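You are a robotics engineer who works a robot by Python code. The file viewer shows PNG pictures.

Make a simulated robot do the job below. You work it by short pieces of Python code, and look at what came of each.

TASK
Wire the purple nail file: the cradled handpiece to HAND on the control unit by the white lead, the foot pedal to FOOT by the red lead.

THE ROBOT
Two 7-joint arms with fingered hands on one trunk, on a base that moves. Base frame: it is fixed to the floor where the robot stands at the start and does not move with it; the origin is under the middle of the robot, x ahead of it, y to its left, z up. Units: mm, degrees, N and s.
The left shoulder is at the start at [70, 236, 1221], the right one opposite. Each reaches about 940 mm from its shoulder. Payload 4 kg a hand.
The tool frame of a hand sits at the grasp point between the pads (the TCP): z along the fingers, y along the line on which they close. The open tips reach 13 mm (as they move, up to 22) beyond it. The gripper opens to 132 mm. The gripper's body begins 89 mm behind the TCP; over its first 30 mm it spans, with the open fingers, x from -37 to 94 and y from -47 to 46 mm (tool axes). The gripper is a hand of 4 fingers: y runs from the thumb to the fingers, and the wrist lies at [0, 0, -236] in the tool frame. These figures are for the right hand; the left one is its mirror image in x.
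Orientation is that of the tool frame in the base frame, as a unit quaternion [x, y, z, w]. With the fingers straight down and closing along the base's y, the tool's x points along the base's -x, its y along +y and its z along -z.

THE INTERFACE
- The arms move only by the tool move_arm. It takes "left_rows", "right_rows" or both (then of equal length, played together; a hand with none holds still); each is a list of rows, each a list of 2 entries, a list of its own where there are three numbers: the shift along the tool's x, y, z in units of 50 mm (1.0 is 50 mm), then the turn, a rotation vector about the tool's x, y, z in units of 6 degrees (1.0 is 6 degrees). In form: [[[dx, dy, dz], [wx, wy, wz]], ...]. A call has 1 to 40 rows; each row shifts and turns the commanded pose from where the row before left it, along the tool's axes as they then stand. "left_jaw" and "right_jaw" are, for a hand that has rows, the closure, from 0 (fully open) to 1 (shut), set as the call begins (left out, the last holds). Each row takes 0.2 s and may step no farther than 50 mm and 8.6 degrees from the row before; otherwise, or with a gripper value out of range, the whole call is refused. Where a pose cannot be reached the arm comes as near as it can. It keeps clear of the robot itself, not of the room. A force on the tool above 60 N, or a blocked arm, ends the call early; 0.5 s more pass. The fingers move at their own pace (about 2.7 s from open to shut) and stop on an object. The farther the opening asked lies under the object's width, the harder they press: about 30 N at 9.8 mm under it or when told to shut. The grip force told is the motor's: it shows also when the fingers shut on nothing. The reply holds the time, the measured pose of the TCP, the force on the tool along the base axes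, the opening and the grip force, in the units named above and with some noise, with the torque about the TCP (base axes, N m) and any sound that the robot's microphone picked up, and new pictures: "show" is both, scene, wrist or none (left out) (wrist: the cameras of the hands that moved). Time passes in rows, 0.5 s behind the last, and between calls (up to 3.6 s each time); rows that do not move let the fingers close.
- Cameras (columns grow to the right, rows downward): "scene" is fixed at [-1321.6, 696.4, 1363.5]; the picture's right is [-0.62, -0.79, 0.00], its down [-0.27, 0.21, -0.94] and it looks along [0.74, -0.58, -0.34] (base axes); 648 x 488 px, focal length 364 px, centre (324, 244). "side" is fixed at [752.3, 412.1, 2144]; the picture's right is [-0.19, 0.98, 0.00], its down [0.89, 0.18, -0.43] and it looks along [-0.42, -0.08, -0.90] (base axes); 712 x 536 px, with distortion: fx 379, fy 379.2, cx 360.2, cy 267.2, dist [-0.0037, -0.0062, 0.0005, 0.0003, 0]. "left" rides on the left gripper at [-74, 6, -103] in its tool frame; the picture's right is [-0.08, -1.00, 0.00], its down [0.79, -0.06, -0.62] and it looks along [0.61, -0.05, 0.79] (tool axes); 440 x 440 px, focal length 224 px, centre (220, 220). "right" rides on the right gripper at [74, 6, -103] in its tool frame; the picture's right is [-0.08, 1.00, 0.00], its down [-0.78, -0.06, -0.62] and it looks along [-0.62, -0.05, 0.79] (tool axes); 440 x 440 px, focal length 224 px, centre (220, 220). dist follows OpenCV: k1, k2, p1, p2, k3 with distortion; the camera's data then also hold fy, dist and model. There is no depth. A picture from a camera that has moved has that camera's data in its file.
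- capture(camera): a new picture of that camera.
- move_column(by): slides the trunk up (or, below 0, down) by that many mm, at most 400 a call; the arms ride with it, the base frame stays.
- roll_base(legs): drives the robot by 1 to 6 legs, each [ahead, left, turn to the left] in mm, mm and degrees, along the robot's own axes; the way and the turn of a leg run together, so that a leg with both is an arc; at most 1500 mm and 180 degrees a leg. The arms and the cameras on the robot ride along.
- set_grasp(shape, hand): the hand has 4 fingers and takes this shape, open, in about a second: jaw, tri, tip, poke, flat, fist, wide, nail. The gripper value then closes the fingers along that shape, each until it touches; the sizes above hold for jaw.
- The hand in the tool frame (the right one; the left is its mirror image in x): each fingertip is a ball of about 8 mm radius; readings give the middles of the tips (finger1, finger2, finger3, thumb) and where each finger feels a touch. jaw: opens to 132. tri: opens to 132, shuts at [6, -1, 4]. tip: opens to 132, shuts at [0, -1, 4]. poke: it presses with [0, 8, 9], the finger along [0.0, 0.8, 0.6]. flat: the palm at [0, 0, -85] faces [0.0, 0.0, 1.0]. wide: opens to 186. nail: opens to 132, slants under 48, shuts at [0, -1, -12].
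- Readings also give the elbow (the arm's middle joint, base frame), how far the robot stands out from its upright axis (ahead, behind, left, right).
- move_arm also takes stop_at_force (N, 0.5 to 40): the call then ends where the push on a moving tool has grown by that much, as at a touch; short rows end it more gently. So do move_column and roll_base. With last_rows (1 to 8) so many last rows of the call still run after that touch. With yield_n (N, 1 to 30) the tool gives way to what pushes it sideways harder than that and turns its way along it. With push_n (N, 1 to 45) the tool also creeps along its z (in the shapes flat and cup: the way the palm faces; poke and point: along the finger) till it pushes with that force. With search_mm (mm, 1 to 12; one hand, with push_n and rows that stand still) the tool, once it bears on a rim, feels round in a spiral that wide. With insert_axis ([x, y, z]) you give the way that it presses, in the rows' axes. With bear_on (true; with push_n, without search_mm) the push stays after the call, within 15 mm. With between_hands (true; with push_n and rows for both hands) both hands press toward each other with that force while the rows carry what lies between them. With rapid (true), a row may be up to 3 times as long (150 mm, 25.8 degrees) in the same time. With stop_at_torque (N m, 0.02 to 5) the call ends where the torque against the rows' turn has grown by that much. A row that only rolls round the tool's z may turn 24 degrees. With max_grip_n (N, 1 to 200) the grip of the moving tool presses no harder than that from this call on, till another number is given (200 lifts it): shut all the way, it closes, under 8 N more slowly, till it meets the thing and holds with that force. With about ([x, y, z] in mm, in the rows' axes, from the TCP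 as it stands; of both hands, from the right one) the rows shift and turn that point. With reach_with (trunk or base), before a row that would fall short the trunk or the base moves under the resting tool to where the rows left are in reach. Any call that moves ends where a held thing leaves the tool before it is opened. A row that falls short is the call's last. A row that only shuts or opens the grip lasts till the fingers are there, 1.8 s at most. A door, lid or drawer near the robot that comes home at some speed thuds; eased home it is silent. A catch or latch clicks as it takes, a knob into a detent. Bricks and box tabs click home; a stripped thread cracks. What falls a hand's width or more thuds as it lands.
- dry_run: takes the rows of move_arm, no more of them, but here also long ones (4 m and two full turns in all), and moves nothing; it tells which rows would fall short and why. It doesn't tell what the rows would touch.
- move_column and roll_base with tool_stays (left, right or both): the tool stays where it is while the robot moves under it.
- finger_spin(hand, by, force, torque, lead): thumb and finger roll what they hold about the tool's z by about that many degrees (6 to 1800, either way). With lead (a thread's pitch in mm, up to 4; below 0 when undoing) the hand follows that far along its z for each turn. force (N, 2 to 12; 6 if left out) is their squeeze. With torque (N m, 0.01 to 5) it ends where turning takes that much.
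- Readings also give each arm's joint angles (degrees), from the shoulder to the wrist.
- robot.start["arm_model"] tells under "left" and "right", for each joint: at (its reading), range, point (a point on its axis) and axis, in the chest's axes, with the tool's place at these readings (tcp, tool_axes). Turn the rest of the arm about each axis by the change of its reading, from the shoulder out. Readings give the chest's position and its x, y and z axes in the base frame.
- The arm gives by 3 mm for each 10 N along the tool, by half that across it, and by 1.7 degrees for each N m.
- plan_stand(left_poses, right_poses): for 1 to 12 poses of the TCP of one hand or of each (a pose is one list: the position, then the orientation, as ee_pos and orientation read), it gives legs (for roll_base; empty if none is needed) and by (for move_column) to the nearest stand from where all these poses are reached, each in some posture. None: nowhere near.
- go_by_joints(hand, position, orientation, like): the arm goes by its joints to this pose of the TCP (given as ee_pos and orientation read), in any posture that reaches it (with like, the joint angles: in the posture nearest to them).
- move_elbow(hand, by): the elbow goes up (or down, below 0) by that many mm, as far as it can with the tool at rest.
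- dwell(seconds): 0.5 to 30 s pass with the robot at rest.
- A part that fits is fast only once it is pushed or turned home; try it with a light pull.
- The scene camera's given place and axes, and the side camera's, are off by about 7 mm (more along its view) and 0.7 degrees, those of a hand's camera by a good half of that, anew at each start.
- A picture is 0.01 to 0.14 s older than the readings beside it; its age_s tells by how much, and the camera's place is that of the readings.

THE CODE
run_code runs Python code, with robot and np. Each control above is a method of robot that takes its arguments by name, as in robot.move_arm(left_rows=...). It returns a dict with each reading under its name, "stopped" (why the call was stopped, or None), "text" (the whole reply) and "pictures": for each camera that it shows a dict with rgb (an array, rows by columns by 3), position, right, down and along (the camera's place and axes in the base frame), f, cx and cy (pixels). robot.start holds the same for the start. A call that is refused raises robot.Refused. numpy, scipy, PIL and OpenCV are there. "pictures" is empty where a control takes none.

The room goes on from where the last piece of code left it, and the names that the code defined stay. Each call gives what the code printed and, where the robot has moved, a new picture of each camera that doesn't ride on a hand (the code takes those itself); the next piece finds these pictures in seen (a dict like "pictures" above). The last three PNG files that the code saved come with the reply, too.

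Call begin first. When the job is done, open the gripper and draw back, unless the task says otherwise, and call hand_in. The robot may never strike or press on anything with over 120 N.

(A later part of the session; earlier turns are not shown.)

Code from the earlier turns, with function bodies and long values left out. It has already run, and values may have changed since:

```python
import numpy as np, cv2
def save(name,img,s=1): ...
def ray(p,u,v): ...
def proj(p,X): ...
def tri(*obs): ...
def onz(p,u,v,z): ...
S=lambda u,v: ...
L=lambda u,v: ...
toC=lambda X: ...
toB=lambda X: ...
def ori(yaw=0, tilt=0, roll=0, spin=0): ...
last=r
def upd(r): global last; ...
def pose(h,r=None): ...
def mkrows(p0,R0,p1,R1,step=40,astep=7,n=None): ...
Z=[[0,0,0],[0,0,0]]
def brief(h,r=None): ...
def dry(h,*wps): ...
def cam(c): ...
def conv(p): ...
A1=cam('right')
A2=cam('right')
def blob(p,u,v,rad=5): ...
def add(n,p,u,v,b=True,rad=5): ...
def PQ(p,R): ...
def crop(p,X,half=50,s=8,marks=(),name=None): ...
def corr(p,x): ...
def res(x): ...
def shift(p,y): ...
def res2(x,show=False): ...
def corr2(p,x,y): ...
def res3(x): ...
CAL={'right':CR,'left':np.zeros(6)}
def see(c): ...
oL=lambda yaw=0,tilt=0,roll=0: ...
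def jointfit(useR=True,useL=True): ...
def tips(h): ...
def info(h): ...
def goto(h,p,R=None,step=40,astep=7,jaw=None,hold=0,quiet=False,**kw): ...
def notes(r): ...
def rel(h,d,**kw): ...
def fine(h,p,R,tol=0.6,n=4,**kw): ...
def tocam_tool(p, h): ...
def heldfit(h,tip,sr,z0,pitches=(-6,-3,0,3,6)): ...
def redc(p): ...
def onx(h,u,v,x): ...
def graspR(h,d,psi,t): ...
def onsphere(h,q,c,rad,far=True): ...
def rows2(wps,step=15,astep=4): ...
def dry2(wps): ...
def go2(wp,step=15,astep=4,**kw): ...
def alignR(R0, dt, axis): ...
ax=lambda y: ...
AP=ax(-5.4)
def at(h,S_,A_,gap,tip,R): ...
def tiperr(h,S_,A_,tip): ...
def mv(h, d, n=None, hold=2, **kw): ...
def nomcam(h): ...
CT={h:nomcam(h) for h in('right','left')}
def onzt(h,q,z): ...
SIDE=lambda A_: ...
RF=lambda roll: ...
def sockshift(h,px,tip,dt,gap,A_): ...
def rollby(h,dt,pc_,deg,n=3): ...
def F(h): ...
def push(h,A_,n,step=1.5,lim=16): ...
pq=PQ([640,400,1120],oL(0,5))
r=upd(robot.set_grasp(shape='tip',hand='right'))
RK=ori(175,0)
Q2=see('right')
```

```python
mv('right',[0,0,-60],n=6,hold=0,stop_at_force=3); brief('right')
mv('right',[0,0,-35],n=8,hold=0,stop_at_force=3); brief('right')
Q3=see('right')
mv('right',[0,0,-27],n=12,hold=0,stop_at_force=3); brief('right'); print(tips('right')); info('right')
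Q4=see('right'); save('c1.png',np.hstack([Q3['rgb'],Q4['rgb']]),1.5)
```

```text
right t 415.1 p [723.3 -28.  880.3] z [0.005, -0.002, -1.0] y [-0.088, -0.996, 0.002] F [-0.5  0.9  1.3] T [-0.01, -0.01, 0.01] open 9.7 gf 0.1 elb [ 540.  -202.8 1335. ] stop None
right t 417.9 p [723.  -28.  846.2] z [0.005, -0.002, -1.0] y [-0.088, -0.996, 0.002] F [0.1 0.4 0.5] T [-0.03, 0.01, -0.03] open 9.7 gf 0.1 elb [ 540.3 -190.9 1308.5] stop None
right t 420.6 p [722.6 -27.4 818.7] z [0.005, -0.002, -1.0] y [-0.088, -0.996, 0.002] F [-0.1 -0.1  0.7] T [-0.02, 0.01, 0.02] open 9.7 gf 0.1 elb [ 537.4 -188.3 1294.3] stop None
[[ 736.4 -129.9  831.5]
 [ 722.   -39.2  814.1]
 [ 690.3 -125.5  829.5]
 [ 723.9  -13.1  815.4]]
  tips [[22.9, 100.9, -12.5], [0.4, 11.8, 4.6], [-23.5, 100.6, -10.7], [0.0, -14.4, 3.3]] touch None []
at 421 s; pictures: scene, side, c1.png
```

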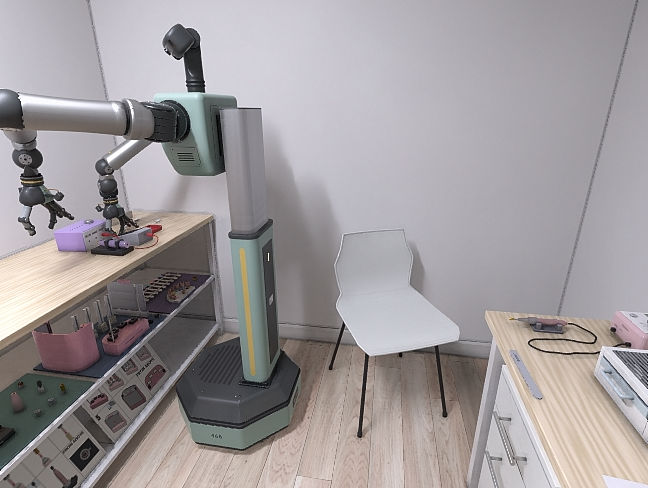

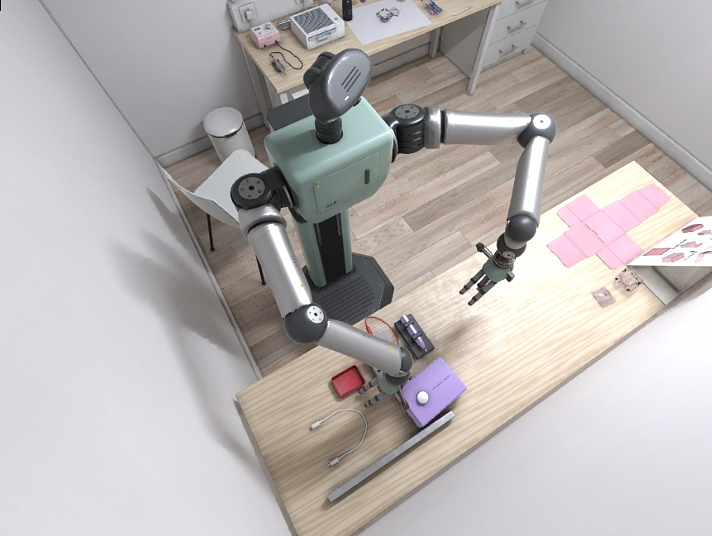

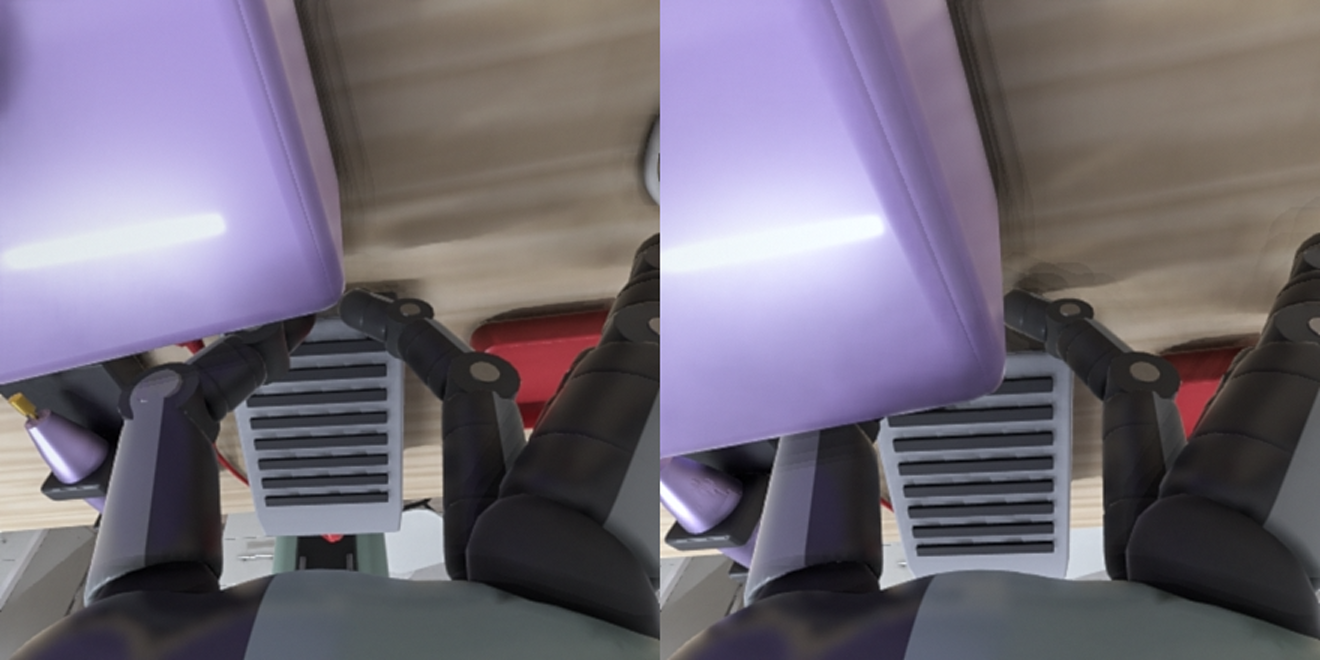

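```python
print('tray',onz(Q2,289,168,820),onz(Q2,382,159,820))
a1=corr(A1,CAL['right']);a2=corr(A2,CAL['right']); print('tray corner',tri((a1,97,176),(a2,134,208),(Q2,289,168)))
mv('right',[0,2,-1.5],n=2)
mv('right',-AP*12,n=12,hold=0,stop_at_force=3); brief('right'); info('right')
push('right',-AP,7,step=1.8,lim=12); print(tips('right'))
Q5=see('right'); save('c1.png',Q5['rgb'],2)
```

```text
tray [680.  -96.2 820. ] [ 674.  -191.9  820. ]
tray corner (array([676.8, -99.8, 817.7]), [3.4, 0.8, 3.3])
right t 424.4 p [715.6 -25.1 818.5] z [0.004, -0.002, -1.0] y [-0.088, -0.996, 0.001] F [ 2.6  1.  -0.3] T [0.01, 0.01, -0.03] open 7.1 gf 0.1 elb [ 535.5 -189.3 1292.9] stop stopped in row 12 (right hand): the force on the tool changed by as much as was asked; the commanded pose now lies on the row's line, as far along as the tool got
  tips [[22.9, 100.9, -12.5], [0.4, 11.8, 4.6], [-23.5, 100.6, -10.7], [0.4, -12.7, 3.7]] touch [None, None, None, [-9.0, -15.8, -0.3]] []
0 s -713.8 F along/left/up [-4.2  0.5 -2.3] gf 0.1 touch [[-8.8, -16.6, 0.2]] other [ 0.2 -0.1 -0.5] None
1 s -710.9 F along/left/up [-3.6  0.7 -0.6] gf 0.1 touch [[-8.7, -16.6, 0.1]] other [-0.1 -0.9  0.2] None
2 s -711.4 F along/left/up [-4.9 -0.9  0. ] gf 0.0 touch [[-8.4, -16.6, -0.3]] other [-0.4 -0.2  0.2] None
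3 s -707.2 F along/left/up [-3.6  0.8  0.5] gf 0.1 touch [[-23.2, 97.6, -2.1]] other [-0.4  0.3  0.3] None
4 s -706.6 F along/left/up [-4.4  1.5  0.6] gf 0.1 touch [[-8.2, -14.8, 0.2]] other [0.3 0.7 0.3] None
5 s -706.4 F along/left/up [-4.5  2.7  2. ] gf 0.0 touch [[-8.1, -15.1, 0.4]] other [ 0.2 -0.2  0.5] None
6 s -704.7 F along/left/up [-6.1  1.1  1.2] gf 0.0 touch [[-7.5, 16.3, 0.9], [-8.2, -15.9, 0.1]] other [ 1.1 -0.3  0.8] None
[[ 718.4 -130.9  831.8]
 [ 704.2  -38.   814.6]
 [ 673.2 -127.   831.9]
 [ 707.   -11.7  814.7]]
at 431 s; pictures: scene, side, c1.png
```

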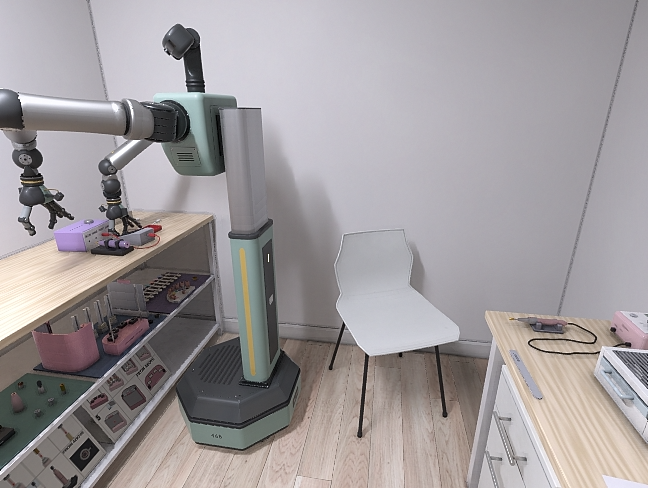

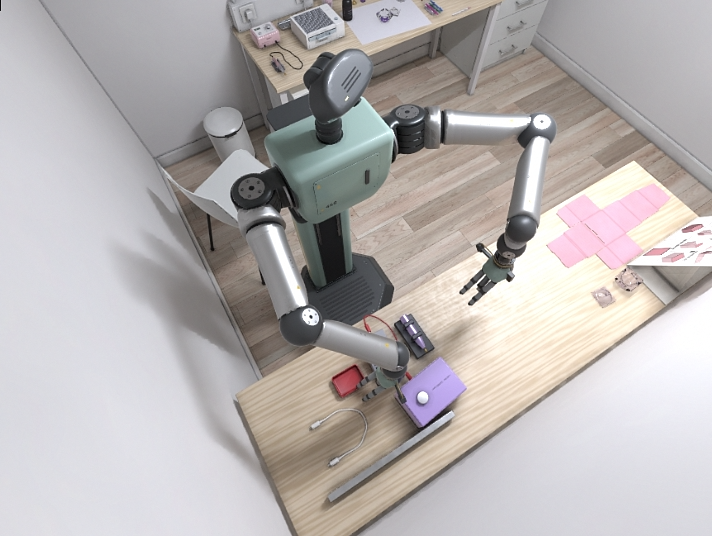

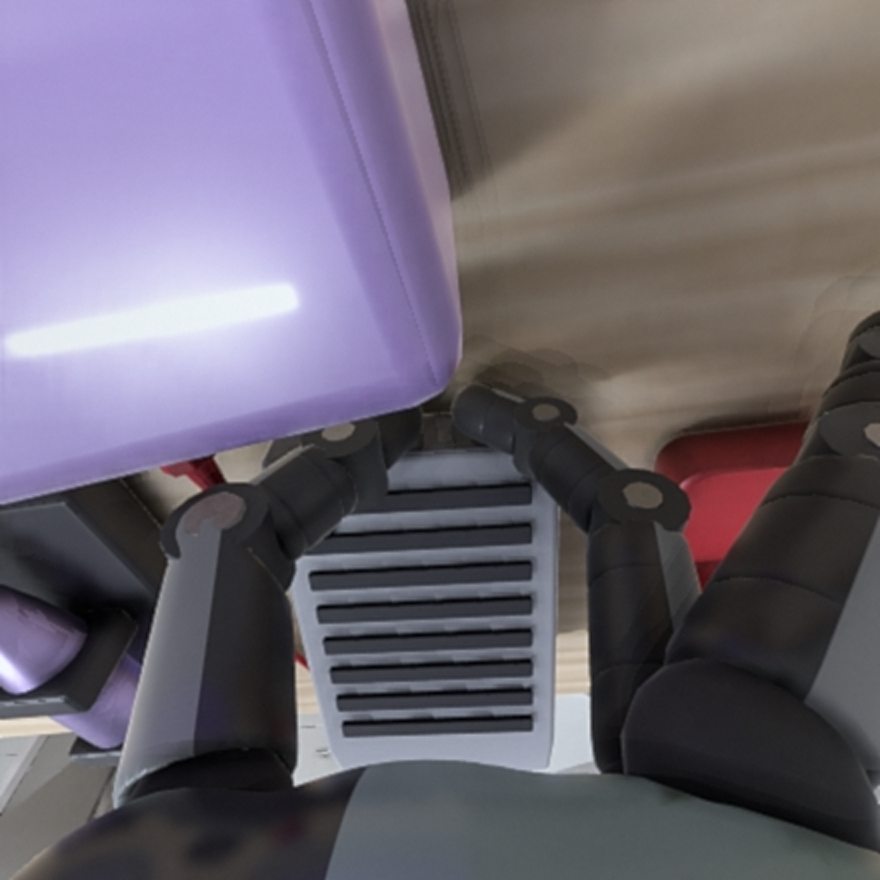

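```python
mv('right',AP*2.0,n=2)
goto('left',[540,200,980],oL(-5,12),step=25,jaw=0.75)
goto('left',[500,40,920],oL(-5,15),step=20,hold=2); S1=see('left')
goto('left',[510,0,885],oL(-5,15),step=10,hold=2); S2=see('left'); brief('right')
save('c1.png',S2['rgb'],2); save('c2.png',np.hstack([crop(S1,[525,1,842],40,7),crop(S2,[525,1,842],40,7)]))
```

```text
left t 434.6 p [538.7 199.  980.3] z [0.205, -0.014, -0.979] y [-0.085, -0.996, -0.004] F [ 0.3  0.2 -0.6] T [-0.01, 0.01, -0.03] open 31.8 gf 0.1 elb [ 512.7  461.8 1390.2] stop None
left t 437.7 p [501.4  40.2 919.3] z [0.252, -0.029, -0.967] y [-0.09, -0.996, 0.006] F [ 0.3 -0.7  0.3] T [0.03, 0.01, 0.0] open 31.9 gf 0.1 elb [ 537.1  266.7 1353.4] stop None
left t 439.5 p [509.3  -0.2 885.1] z [0.27, -0.021, -0.963] y [-0.088, -0.996, -0.003] F [-0.1 -1.   0.4] T [-0.01, -0.01, -0.02] open 31.9 gf 0.1 elb [ 529.   230.2 1325.3] stop None
right t 439.5 p [705.2 -26.6 817.7] z [0.004, 0.0, -1.0] y [-0.091, -0.996, -0.001] F [ 3.1  1.2 -0.4] T [0.01, 0.01, -0.08] open 6.6 gf 0.0 elb [ 539.5 -195.6 1292.1] stop None
crop origin 133 114 scale 7
crop origin 177 133 scale 7
at 440 s; pictures: scene, side, c1.png, c2.png
```

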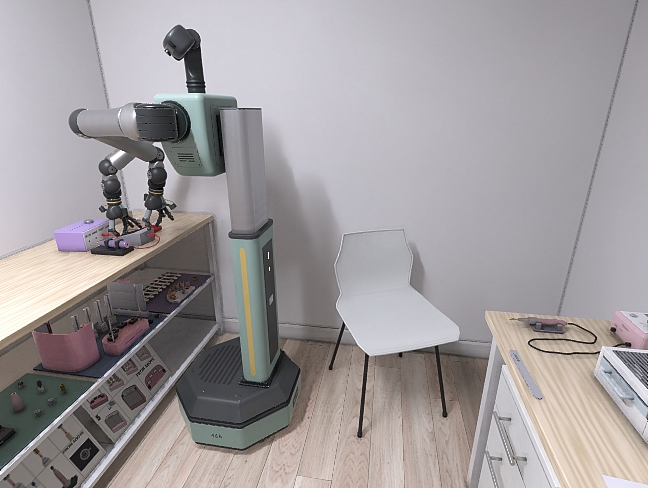

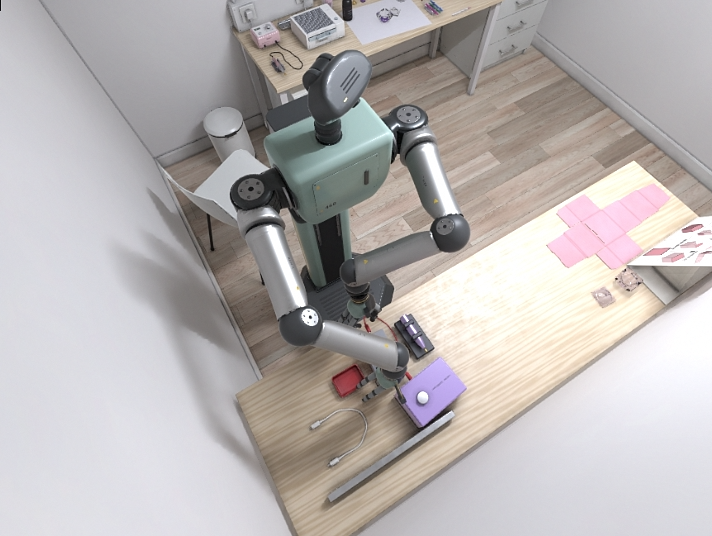

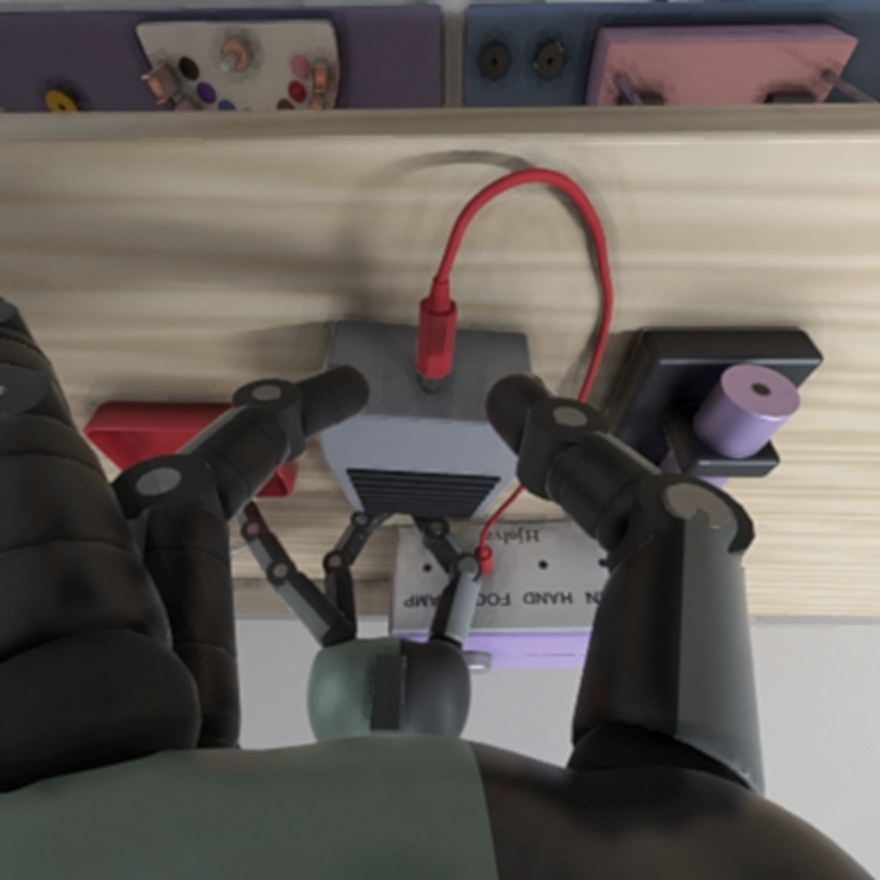

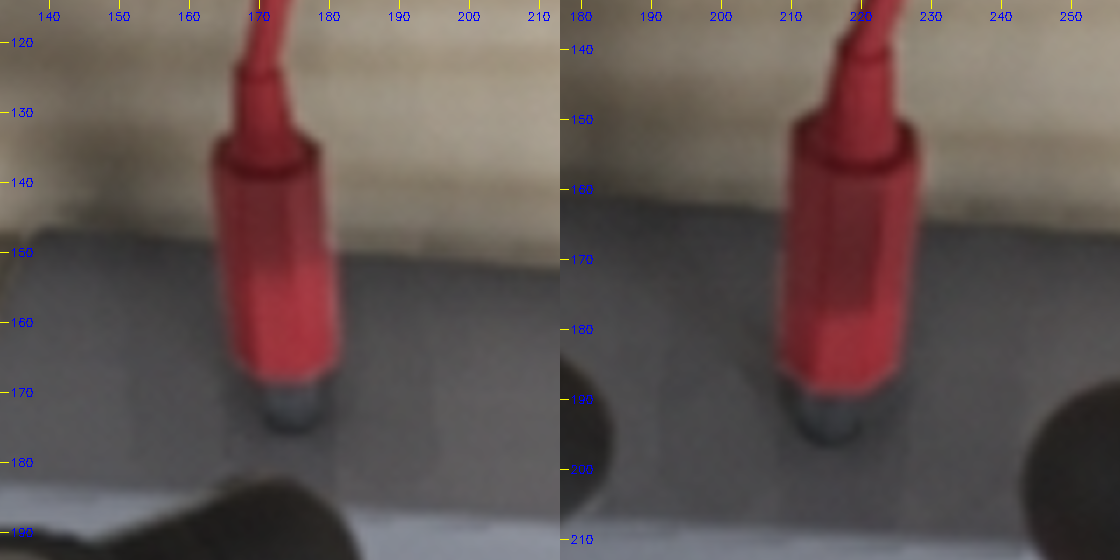

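```python
bk=tri((S1,171,135.2),(S2,219,152)); so=tri((S1,174.7,172.5),(S2,215.3,192.7)); print(bk,so)
bk=np.mean([onz(S1,171,135.2,841),onz(S2,219,152,841)],0); so=np.mean([onz(S1,174.7,172.5,841.5),onz(S2,215.3,192.7,841.5)],0); print(bk,so,np.linalg.norm(so-bk),np.degrees(np.arctan2(*(so-bk)[[1,0]])))
print('pedal face',onz(S2,161,207,857),onz(S2,258,213,857))
AP=ax(-5.0)
pin=bk+AP*11; pin[2]=841
_,R=pose('left'); tcp=S2['position']-R@CT['left']['position']; tcp=(tcp+pose('left')[0])/2
tgt=pin-R@np.array([0,-.7,3.6]); print(tcp,tgt)
mv('left',(tgt-tcp)*[1,1,0],n=3); mv('left',(tgt-tcp)*[0,0,1],n=10,hold=0,stop_at_force=3); brief('left'); r=upd(robot.dwell(seconds=.5))
S3=see('left'); crop(S3,(215,205),50,8,marks=[proj(CT['left'],[0,-.7,3.6])-np.array([1.5,0]),pin],name='c1.png');
```

```text
(array([508. ,   2.1, 839.9]), [0.2, 0.2]) (array([545.4,  -1.5, 841.8]), [0.4, 0.4])
[507.2   2.3 841. ] [545.8  -1.5 841.5] 38.79269603522794 -5.62376393183906
pedal face [545.9 -43.2 857. ] [553.   32.2 857. ]
[508.8   0.8 885.5] [517.1   0.7 844.5]
left t 443.0 p [517.1   0.3 845.1] z [0.269, -0.023, -0.963] y [-0.09, -0.996, -0.001] F [ 0.9  0.3 -0.5] T [0.02, -0.02, -0.05] open 31.9 gf 0.0 elb [ 529.3  234.8 1287.8] stop None
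crop origin 165 155 scale 8
at 444 s; pictures: scene, side, c1.png
```

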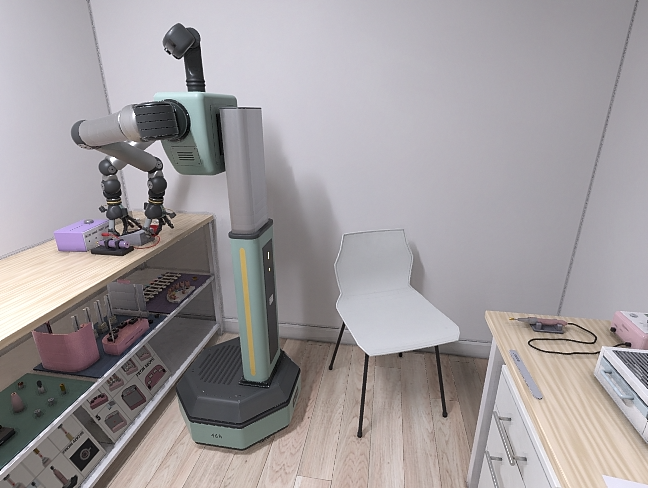

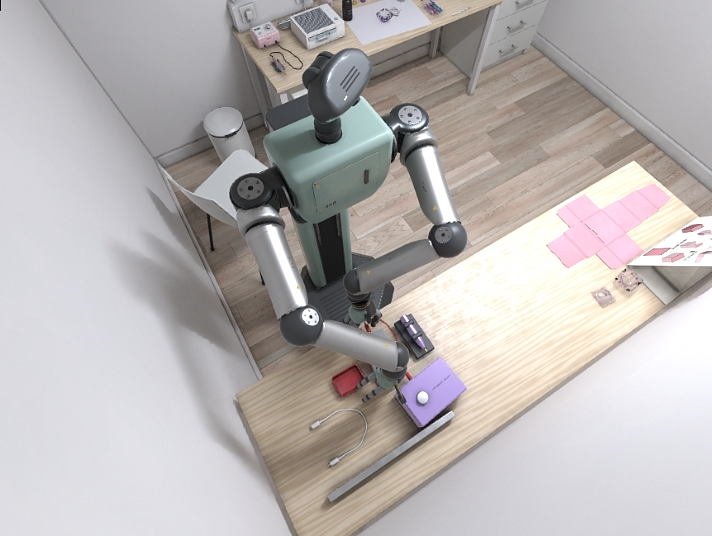

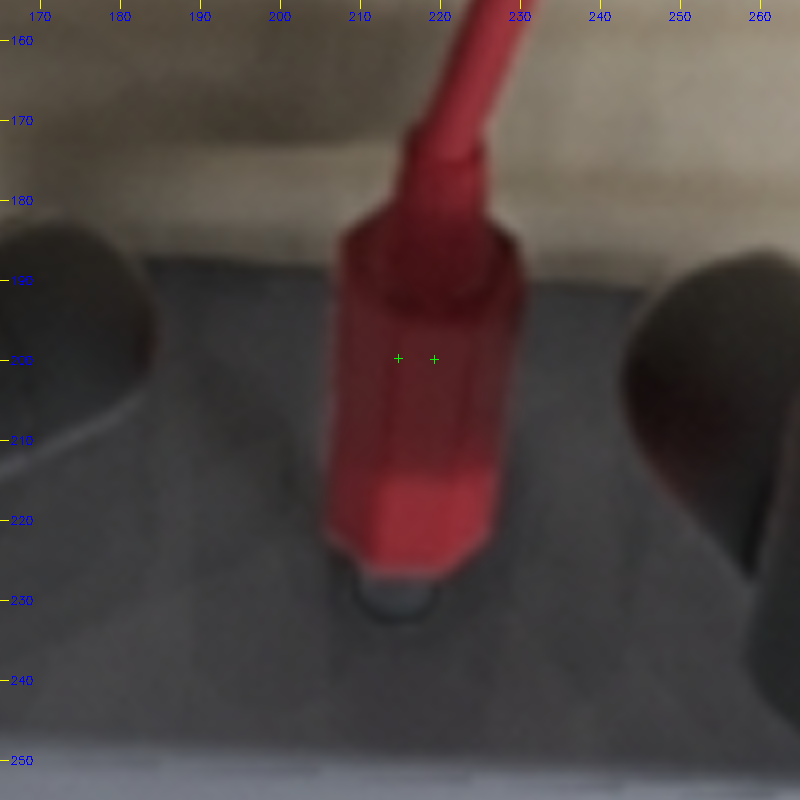

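```python
mv('left',2.0*SIDE(AP),n=2)
r=upd(robot.move_arm(left_rows=[Z]*6,left_jaw=1.0,max_grip_n=24)); brief('left'); notes(r); info('left')
S4=see('left')
push('left',AP,10,step=1.8,lim=19)
S5=see('left'); save('c1.png',np.hstack([crop(S4,(215,215),45,6),crop(S5,(215,215),45,6)])); info('right')
```

```text
left t 446.9 p [515.8   4.  843.5] z [0.267, -0.023, -0.963] y [-0.09, -0.996, -0.002] F [ 0.3 -1.5 -0.8] T [-0.01, 0.01, -0.01] open 9.5 gf 24.2 elb [ 530.1  233.7 1291.8] stop None
  tips [[-23.3, 79.3, 2.7], [0.8, 10.7, 5.3], [23.0, 88.0, -1.3], [-0.1, -12.8, 3.2]] touch [None, [-0.5, 6.3, 4.9], None, [-0.7, -6.7, 3.5]] []
0 s 513.7 F along/left/up [-3.  -0.8 -0.7] gf 24.3 touch [[0.4, 7.2, 4.9], [-0.4, -5.9, 3.5]] other [ 3.5  0.3 -1. ] None
1 s 515.9 F along/left/up [-7.  -0.3 -1.3] gf 23.3 touch [[-0.5, 7.1, 5.2], [-0.1, -6.4, 2.6]] other [4.2 1.5 0. ] None
2 s 516.4 F along/left/up [-8.5 -0.3 -0.5] gf 24.2 touch [[0.3, 6.8, 5.4], [0.1, -5.7, 2.6]] other [ 4.3  0.3 -0.8] None
3 s 518.0 F along/left/up [-9.5  0.9 -0.1] gf 24.1 touch [[-0.4, 7.4, 4.3], [-0.3, -6.3, 2.8]] other [ 5.5  0.3 -1.2] None
4 s 518.7 F along/left/up [-10.1   0.    0.5] gf 23.8 touch [[0.1, 7.0, 5.0], [0.1, -6.6, 2.5]] other [ 7.  -0.4 -0.5] None
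5 s 521.5 F along/left/up [-7.5  0.8  0.2] gf 24.2 touch [[-0.2, 7.2, 4.8], [-0.5, -6.2, 3.3]] other [ 6.9 -0.3  0.2] None
6 s 523.5 F along/left/up [-10.4  -0.4   0.1] gf 23.3 touch [[-0.1, 7.5, 5.0], [0.4, -6.3, 3.0]] other [ 7.6  0.6 -0.4] None
7 s 526.4 F along/left/up [-9.1  0.1 -0.2] gf 24.9 touch [[-0.8, 7.2, 4.1], [-0.3, -5.9, 2.8]] other [ 7.1 -1.  -2. ] None
8 s 528.2 F along/left/up [-10.2   0.4  -0.9] gf 24.6 touch [[-0.4, 6.7, 4.5], [0.0, -6.7, 2.7]] other [ 8.3 -0.3  0.2] None
   !! heard: snap
9 s 528.0 F along/left/up [-9.6  0.8  0.5] gf 23.8 touch [[0.6, 7.1, 4.5], [-0.3, -6.0, 2.2]] other [ 7.  -0.6  0. ] None
crop origin 170 170 scale 6
crop origin 170 170 scale 6
  tips [[23.0, 102.9, -11.8], [0.3, 11.9, 5.1], [-22.4, 103.3, -12.3], [0.9, -14.0, 4.6]] touch [None, [-6.1, 16.8, 1.8], None, [-6.8, -15.6, -1.2]] ['heard: snap']
at 457 s; pictures: scene, side, c1.png
```

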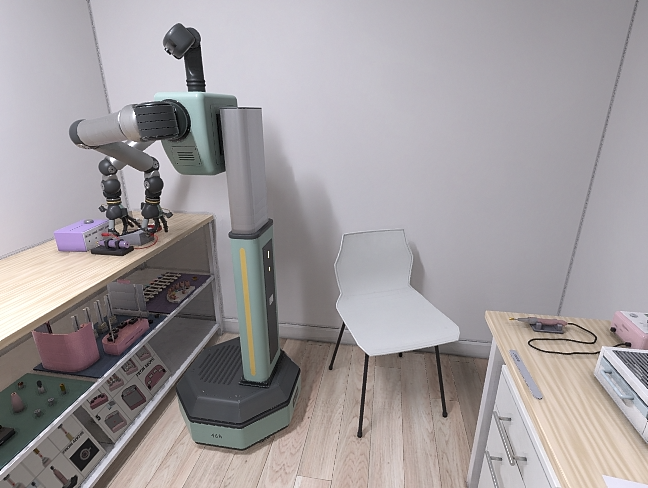

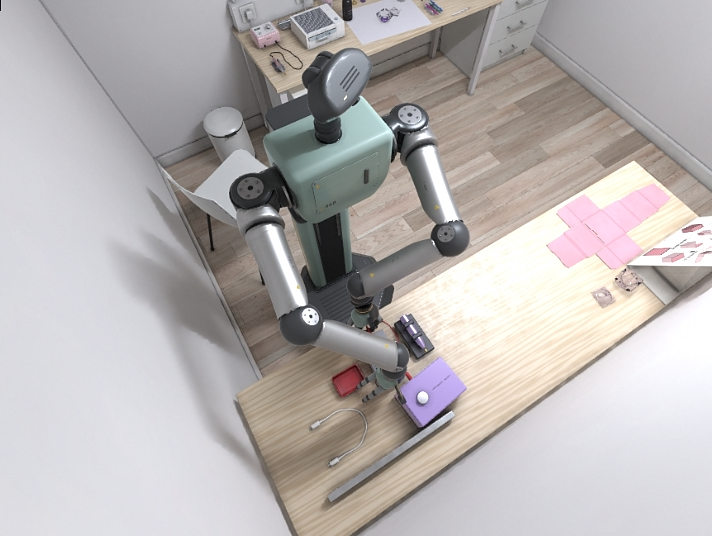

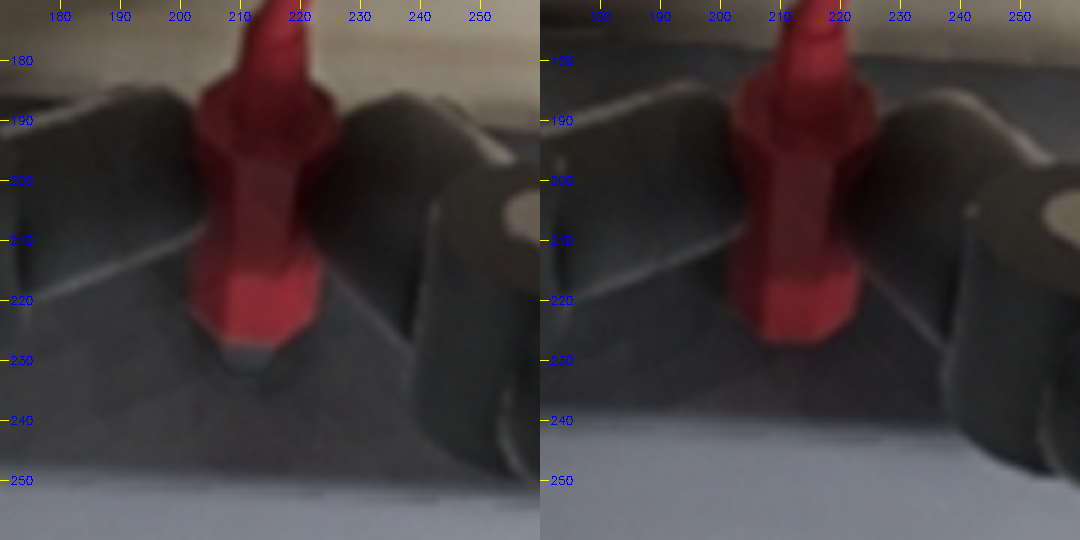

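```python
push('left',AP,4,step=1.3,lim=13.5)
def relax(h,A_,target=0.,n=8,k=0.4):
    for i in range(n):
        f=F(h)@A_-target
        if abs(f)<1.0: break
        mv(h,A_*np.clip(f*k,-3,3),n=1,hold=3)
    print('  relax',h,'F',F(h),'s',round(pose(h)[0]@A_,1))
relax('left',AP); relax('right',AP); relax('left',AP)
S6=see('left')
relax('left',AP,4.5); S7=see('left')
relax('left',AP)
r=upd(robot.move_arm(left_rows=[Z]*5,left_jaw=0.78)); brief('left'); notes(r)
mv('left',[-3,0,45],n=6); 
goto('left',[560,0,930],oL(-5,-12),step=15,hold=2); S8=see('left')
save('c1.png',np.hstack([crop(S6,(215,215),45,6),crop(S7,(215,215),45,6)])); crop(S8,[540,0,842],35,11,name='c2.png');
```

```text
0 s 529.7 F along/left/up [-9.4  0.4  0.5] gf 24.1 touch [[0.3, 6.7, 4.6], [-0.3, -6.2, 3.3]] other [ 6.9 -0.9 -0.5] None
1 s 529.9 F along/left/up [-12.    1.    1.2] gf 24.4 touch [[-0.6, 6.9, 5.1], [0.5, -6.2, 3.5]] other [ 6.9 -1.5 -1.2] None
2 s 530.9 F along/left/up [-12.5   1.    1.2] gf 24.1 touch [[-0.5, 7.0, 4.4], [0.1, -5.7, 3.3]] other [ 9.4 -0.6 -1.2] None
3 s 531.1 F along/left/up [-14.    1.    0.9] gf 23.9 touch [[0.2, 6.5, 3.9], [0.8, -5.5, 2.7]] other [10.1 -1.  -0.6] None
  relax left F [-0.6  0.3  0.2] s 527.2
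  relax right F [0.9 0.5 0.7] s 705.3
  relax left F [-0.4  0.3 -0.4] s 527.2
  relax left F [ 5.2 -0.3 -0.3] s 526.9
  relax left F [-0.7 -0.8  0.3] s 527.2
left t 477.9 p [528.9   0.7 845.1] z [0.268, -0.021, -0.963] y [-0.09, -0.996, -0.004] F [-0.7 -0.2  0.1] T [0.02, 0.01, 0.01] open 30.0 gf 0.0 elb [ 533.1  238.5 1286.9] stop None
   !! left hand out of reach, approached as far as the arm can: row 4 (row 4: the arm would meet the other arm; short by 3.0 mm and 2.0 degrees)
left t 480.9 p [557.3   0.  927.6] z [-0.186, 0.012, -0.982] y [-0.089, -0.996, 0.004] F [0.1 0.4 0.2] T [-0.02, 0.05, -0.03] open 30.0 gf 0.1 elb [ 537.9  256.9 1330.5] stop None
crop origin 170 170 scale 6
crop origin 170 170 scale 6
crop origin 181 110 scale 11
at 481 s; pictures: scene, side, c1.png, c2.png
```

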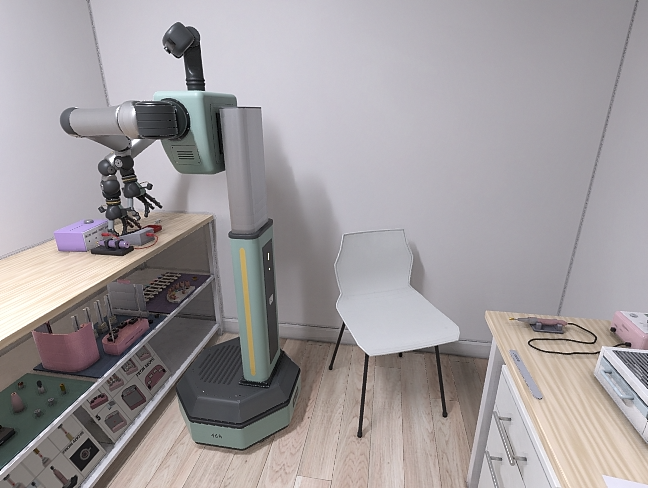

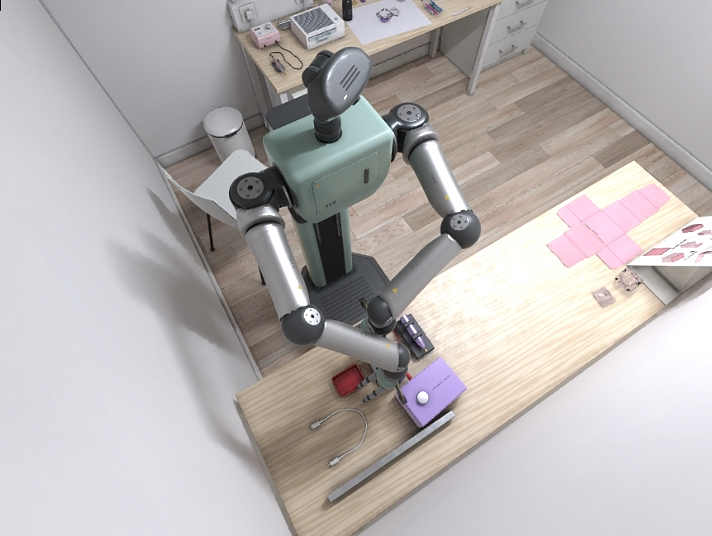

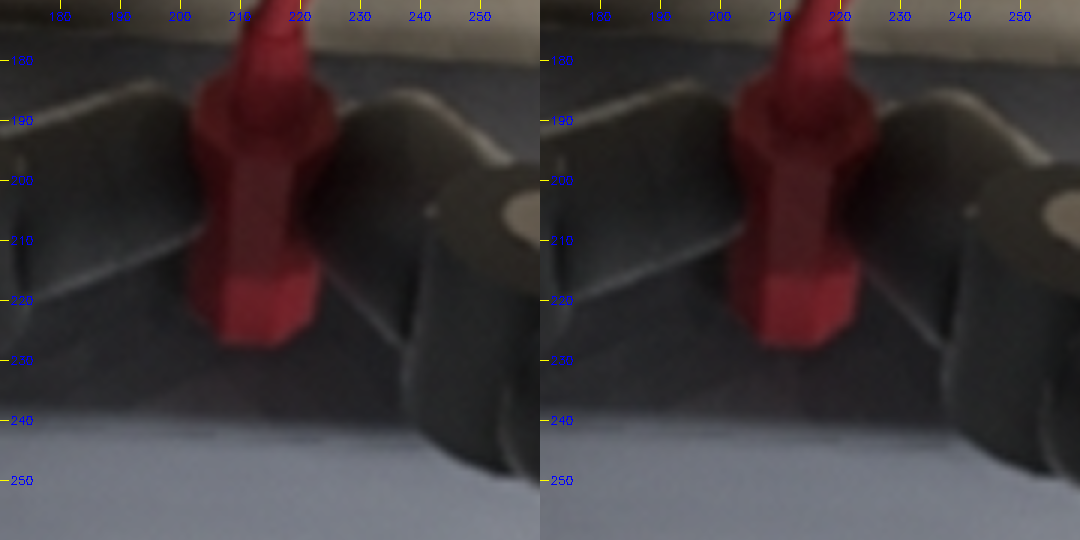

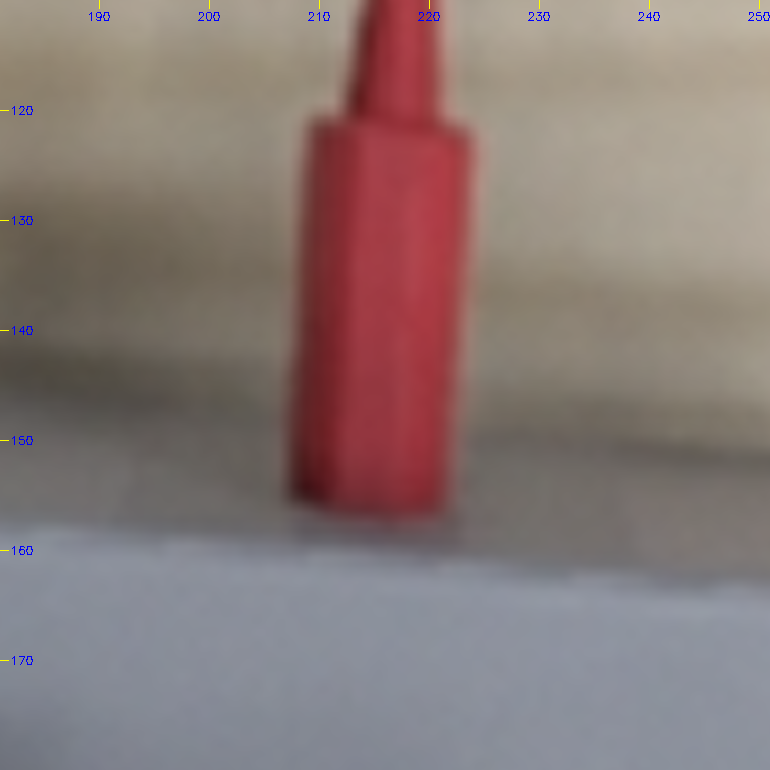

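```python
goto('left',[530,60,980],oL(-5,5),step=20)
goto('left',[600,400,1050],oL(0,5),step=30)
mv('right',AP*9,n=3); mv('right',[0,0,40],n=6,hold=0,stop_at_force=4); mv('right',[0,0,90],n=6); brief('right')
goto('right',[700,-40,980],ori(90,0),step=20,astep=7); print(last['stands out'])
goto('right',[680,-80,980],ori(0,0),step=20,astep=7,jaw=0.3,hold=2); print(last['stands out'],last['right_joint angles'])
U1=see('right'); save('c1.png',U1['rgb'],2)
```

```text
left t 482.3 p [530.4  58.3 982.2] z [0.096, -0.01, -0.995] y [-0.089, -0.996, 0.001] F [ 0.2 -0.6  1.1] T [-0.02, 0.05, 0.03] open 30.0 gf 0.0 elb [ 536.2  318.5 1399. ] stop None
left t 485.8 p [ 599.9  403.  1050.2] z [0.077, 0.004, -0.997] y [-0.001, -1.0, -0.005] F [-0.2  0.5  0.1] T [-0.01, -0.01, -0.03] open 30.0 gf 0.0 elb [ 384.8  607.7 1420.1] stop None
right t 491.3 p [713.9 -26.  950.2] z [0.004, -0.002, -1.0] y [-0.084, -0.996, 0.001] F [ 0.3 -0.1 -0.5] T [0.04, -0.01, -0.01] open 7.7 gf 0.0 elb [ 529.3 -220.  1375.5] stop None
right t 494.3 p [701.  -40.2 978.6] z [-0.002, -0.005, -1.0] y [-1.0, 0.003, 0.002] F [0.3 0.1 1.1] T [-0.02, -0.01, -0.02] open 7.7 gf 0.0 elb [ 523.  -249.5 1373.2] stop None
[635.0, 288.0, 597.0, 420.0]
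right t 497.4 p [679.7 -79.5 978.9] z [-0.001, 0.003, -1.0] y [-0.001, 1.0, 0.003] F [-0.2  0.4 -0.3] T [-0.0, 0.01, -0.02] open 90.3 gf 0.0 elb [ 507.3 -293.9 1374.5] stop None
[607.0, 288.0, 597.0, 463.0] [100.7, 30.0, -113.1, 93.9, -71.4, 8.0, 63.3]
at 497 s; pictures: scene, side, c1.png
```

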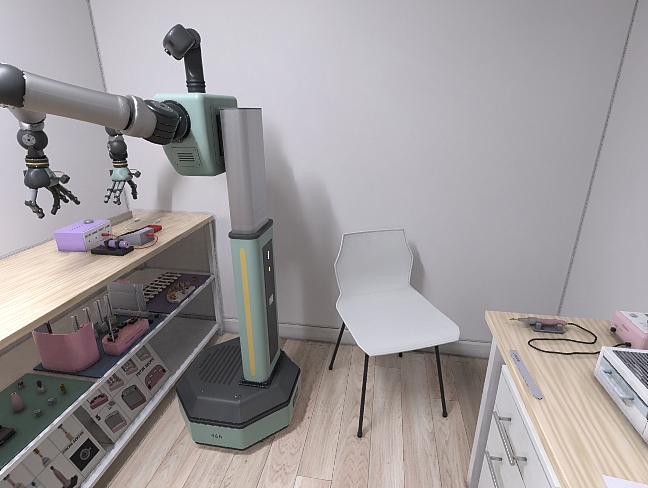

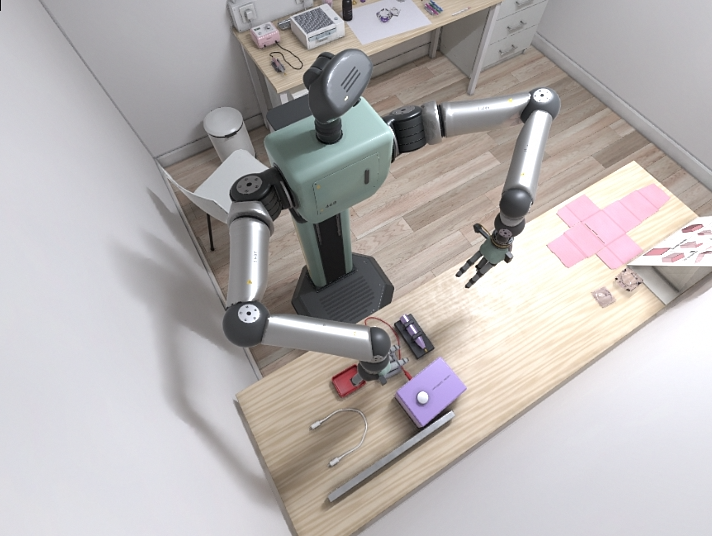

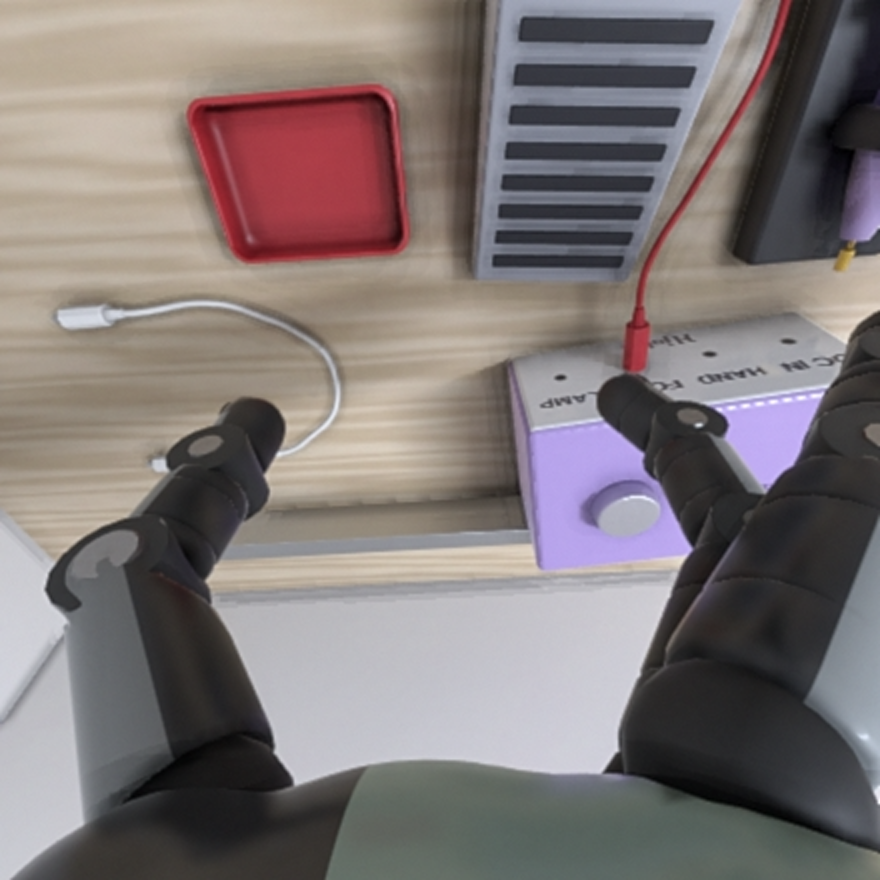

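```python
r=upd(robot.roll_base(legs=[[0,80,0]])); notes(r); brief('right'); BV=toC(list(r['robot x, y, heading'][:2])+[0]); print(BV,r['robot x, y, heading'])
def wall(): print('  right extent v',round(BV[1]-last['stands out'][3]))
r=upd(robot.set_grasp(shape='nail',hand='right'))
goto('right',[700,-180,950],ori(-50,0),step=20,astep=6,jaw=0.82); wall()
goto('right',[701,-260,880],ori(-90.5,0),step=20,astep=6); wall()
goto('right',[701,-305,835],ori(-90.5,0),step=15,hold=3); wall(); print(last['right_joint angles'])
U2=see('right'); crop(U2,[701,-308,806],50,8,marks=[[701,-308,806]],name='c1.png');
```

```text
right t 499.1 p [679.5   1.  978.8] z [0.0, 0.0, -1.0] y [-0.003, 1.0, 0.0] F [-0.1 -0.2  0.1] T [0.01, 0.03, -0.01] open 90.3 gf 0.0 elb [ 505.8 -214.6 1378.1] stop None
[127.8 170.8   0. ] [-20.8, 212.3, 42.3]
right t 503.1 p [ 699.3 -179.1  950.1] z [0.003, 0.003, -1.0] y [0.766, 0.643, 0.004] F [ 0.2 -0.4 -0.3] T [0.01, -0.01, 0.0] open 23.4 gf 0.1 elb [ 451.4 -301.4 1348. ] stop None
  right extent v -378
right t 505.0 p [ 702.  -261.7  878.7] z [-0.004, 0.0, -1.0] y [1.0, -0.01, -0.004] F [-0.4  0.6 -0.1] T [0.01, 0.02, 0.0] open 23.4 gf 0.1 elb [ 438.  -312.5 1300.8] stop None
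  right extent v -386
right t 506.6 p [ 701.2 -303.5  835.9] z [0.004, 0.002, -1.0] y [1.0, -0.008, 0.004] F [ 0.2 -0.5  1.1] T [-0.01, -0.02, 0.04] open 23.4 gf 0.1 elb [ 442.1 -306.2 1282.3] stop None
  right extent v -382
[81.3, 48.4, -112.5, 60.5, -61.2, 8.6, 105.7]
crop origin 170 138 scale 8
at 507 s; pictures: scene, side, c1.png
```

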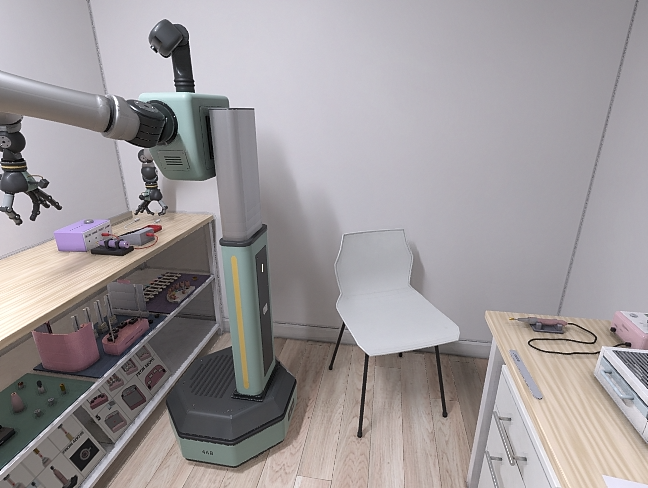

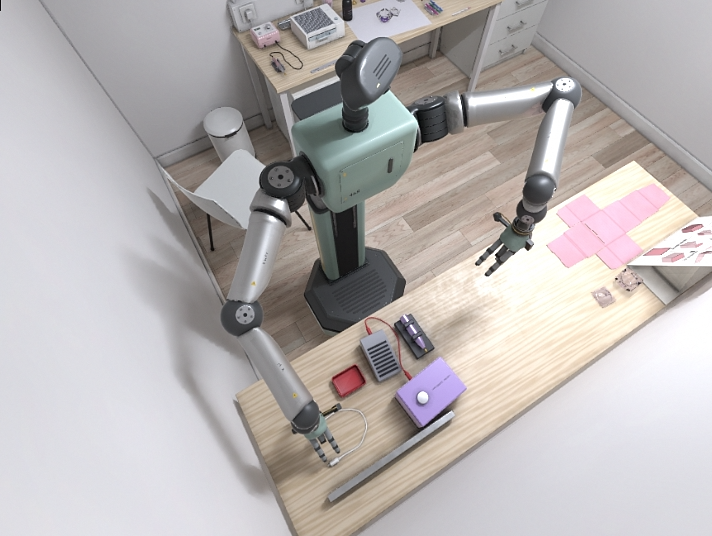

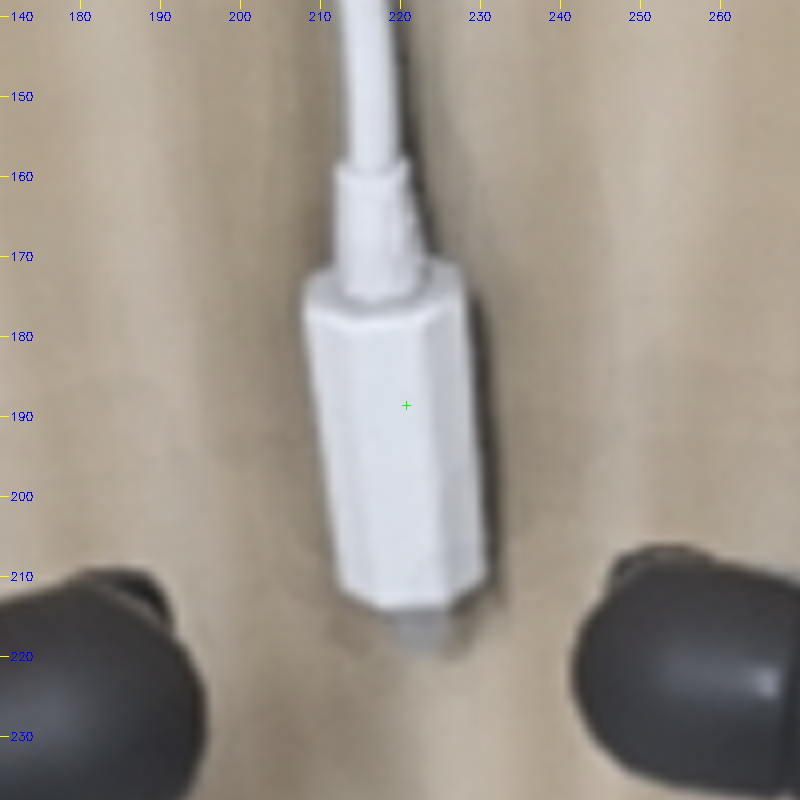

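```python
zt=pose('right')[0][2]-806
b_=onzt('right',(218,174.3),zt); t_=onzt('right',(222.5,216),zt); s_=onzt('right',(216.6,158.5),zt); print(s_,b_,t_)
c=b_+(t_-b_)/np.linalg.norm(t_-b_)*13
_,R=pose('right'); dxy=R@np.array([c[0],c[1]+1.2,0]); print(dxy)
mv('right',dxy*[1,1,0]+[0,0,-28],n=7)
mv('right',[0,0,-16],n=16,hold=0,stop_at_force=2.5); brief('right'); print(tips('right'))
U3=see('right'); crop(U3,(218,225),50,8,name='c1.png');
```

```text
[18.6  0.1 29.9] [ 7.8 -0.  29.9] [-26.4   0.3  29.9]
[ 1.2 -5.2 -0. ]
right t 511.9 p [ 703.6 -308.2  795.9] z [0.004, 0.002, -1.0] y [1.0, -0.008, 0.004] F [-0.8 -0.4  1. ] T [-0.01, -0.01, -0.06] open 23.9 gf 0.0 elb [ 449.5 -288.3 1254.8] stop stopped in row 14 (right hand): the force on the tool changed by as much as was asked; the commanded pose now lies on the row's line, as far along as the tool got
[[ 806.7 -286.   808.1]
 [ 723.7 -308.6  807.3]
 [ 805.1 -331.3  808.5]
 [ 681.8 -308.2  807.1]]
crop origin 168 175 scale 8
at 512 s; pictures: scene, side, c1.png
```

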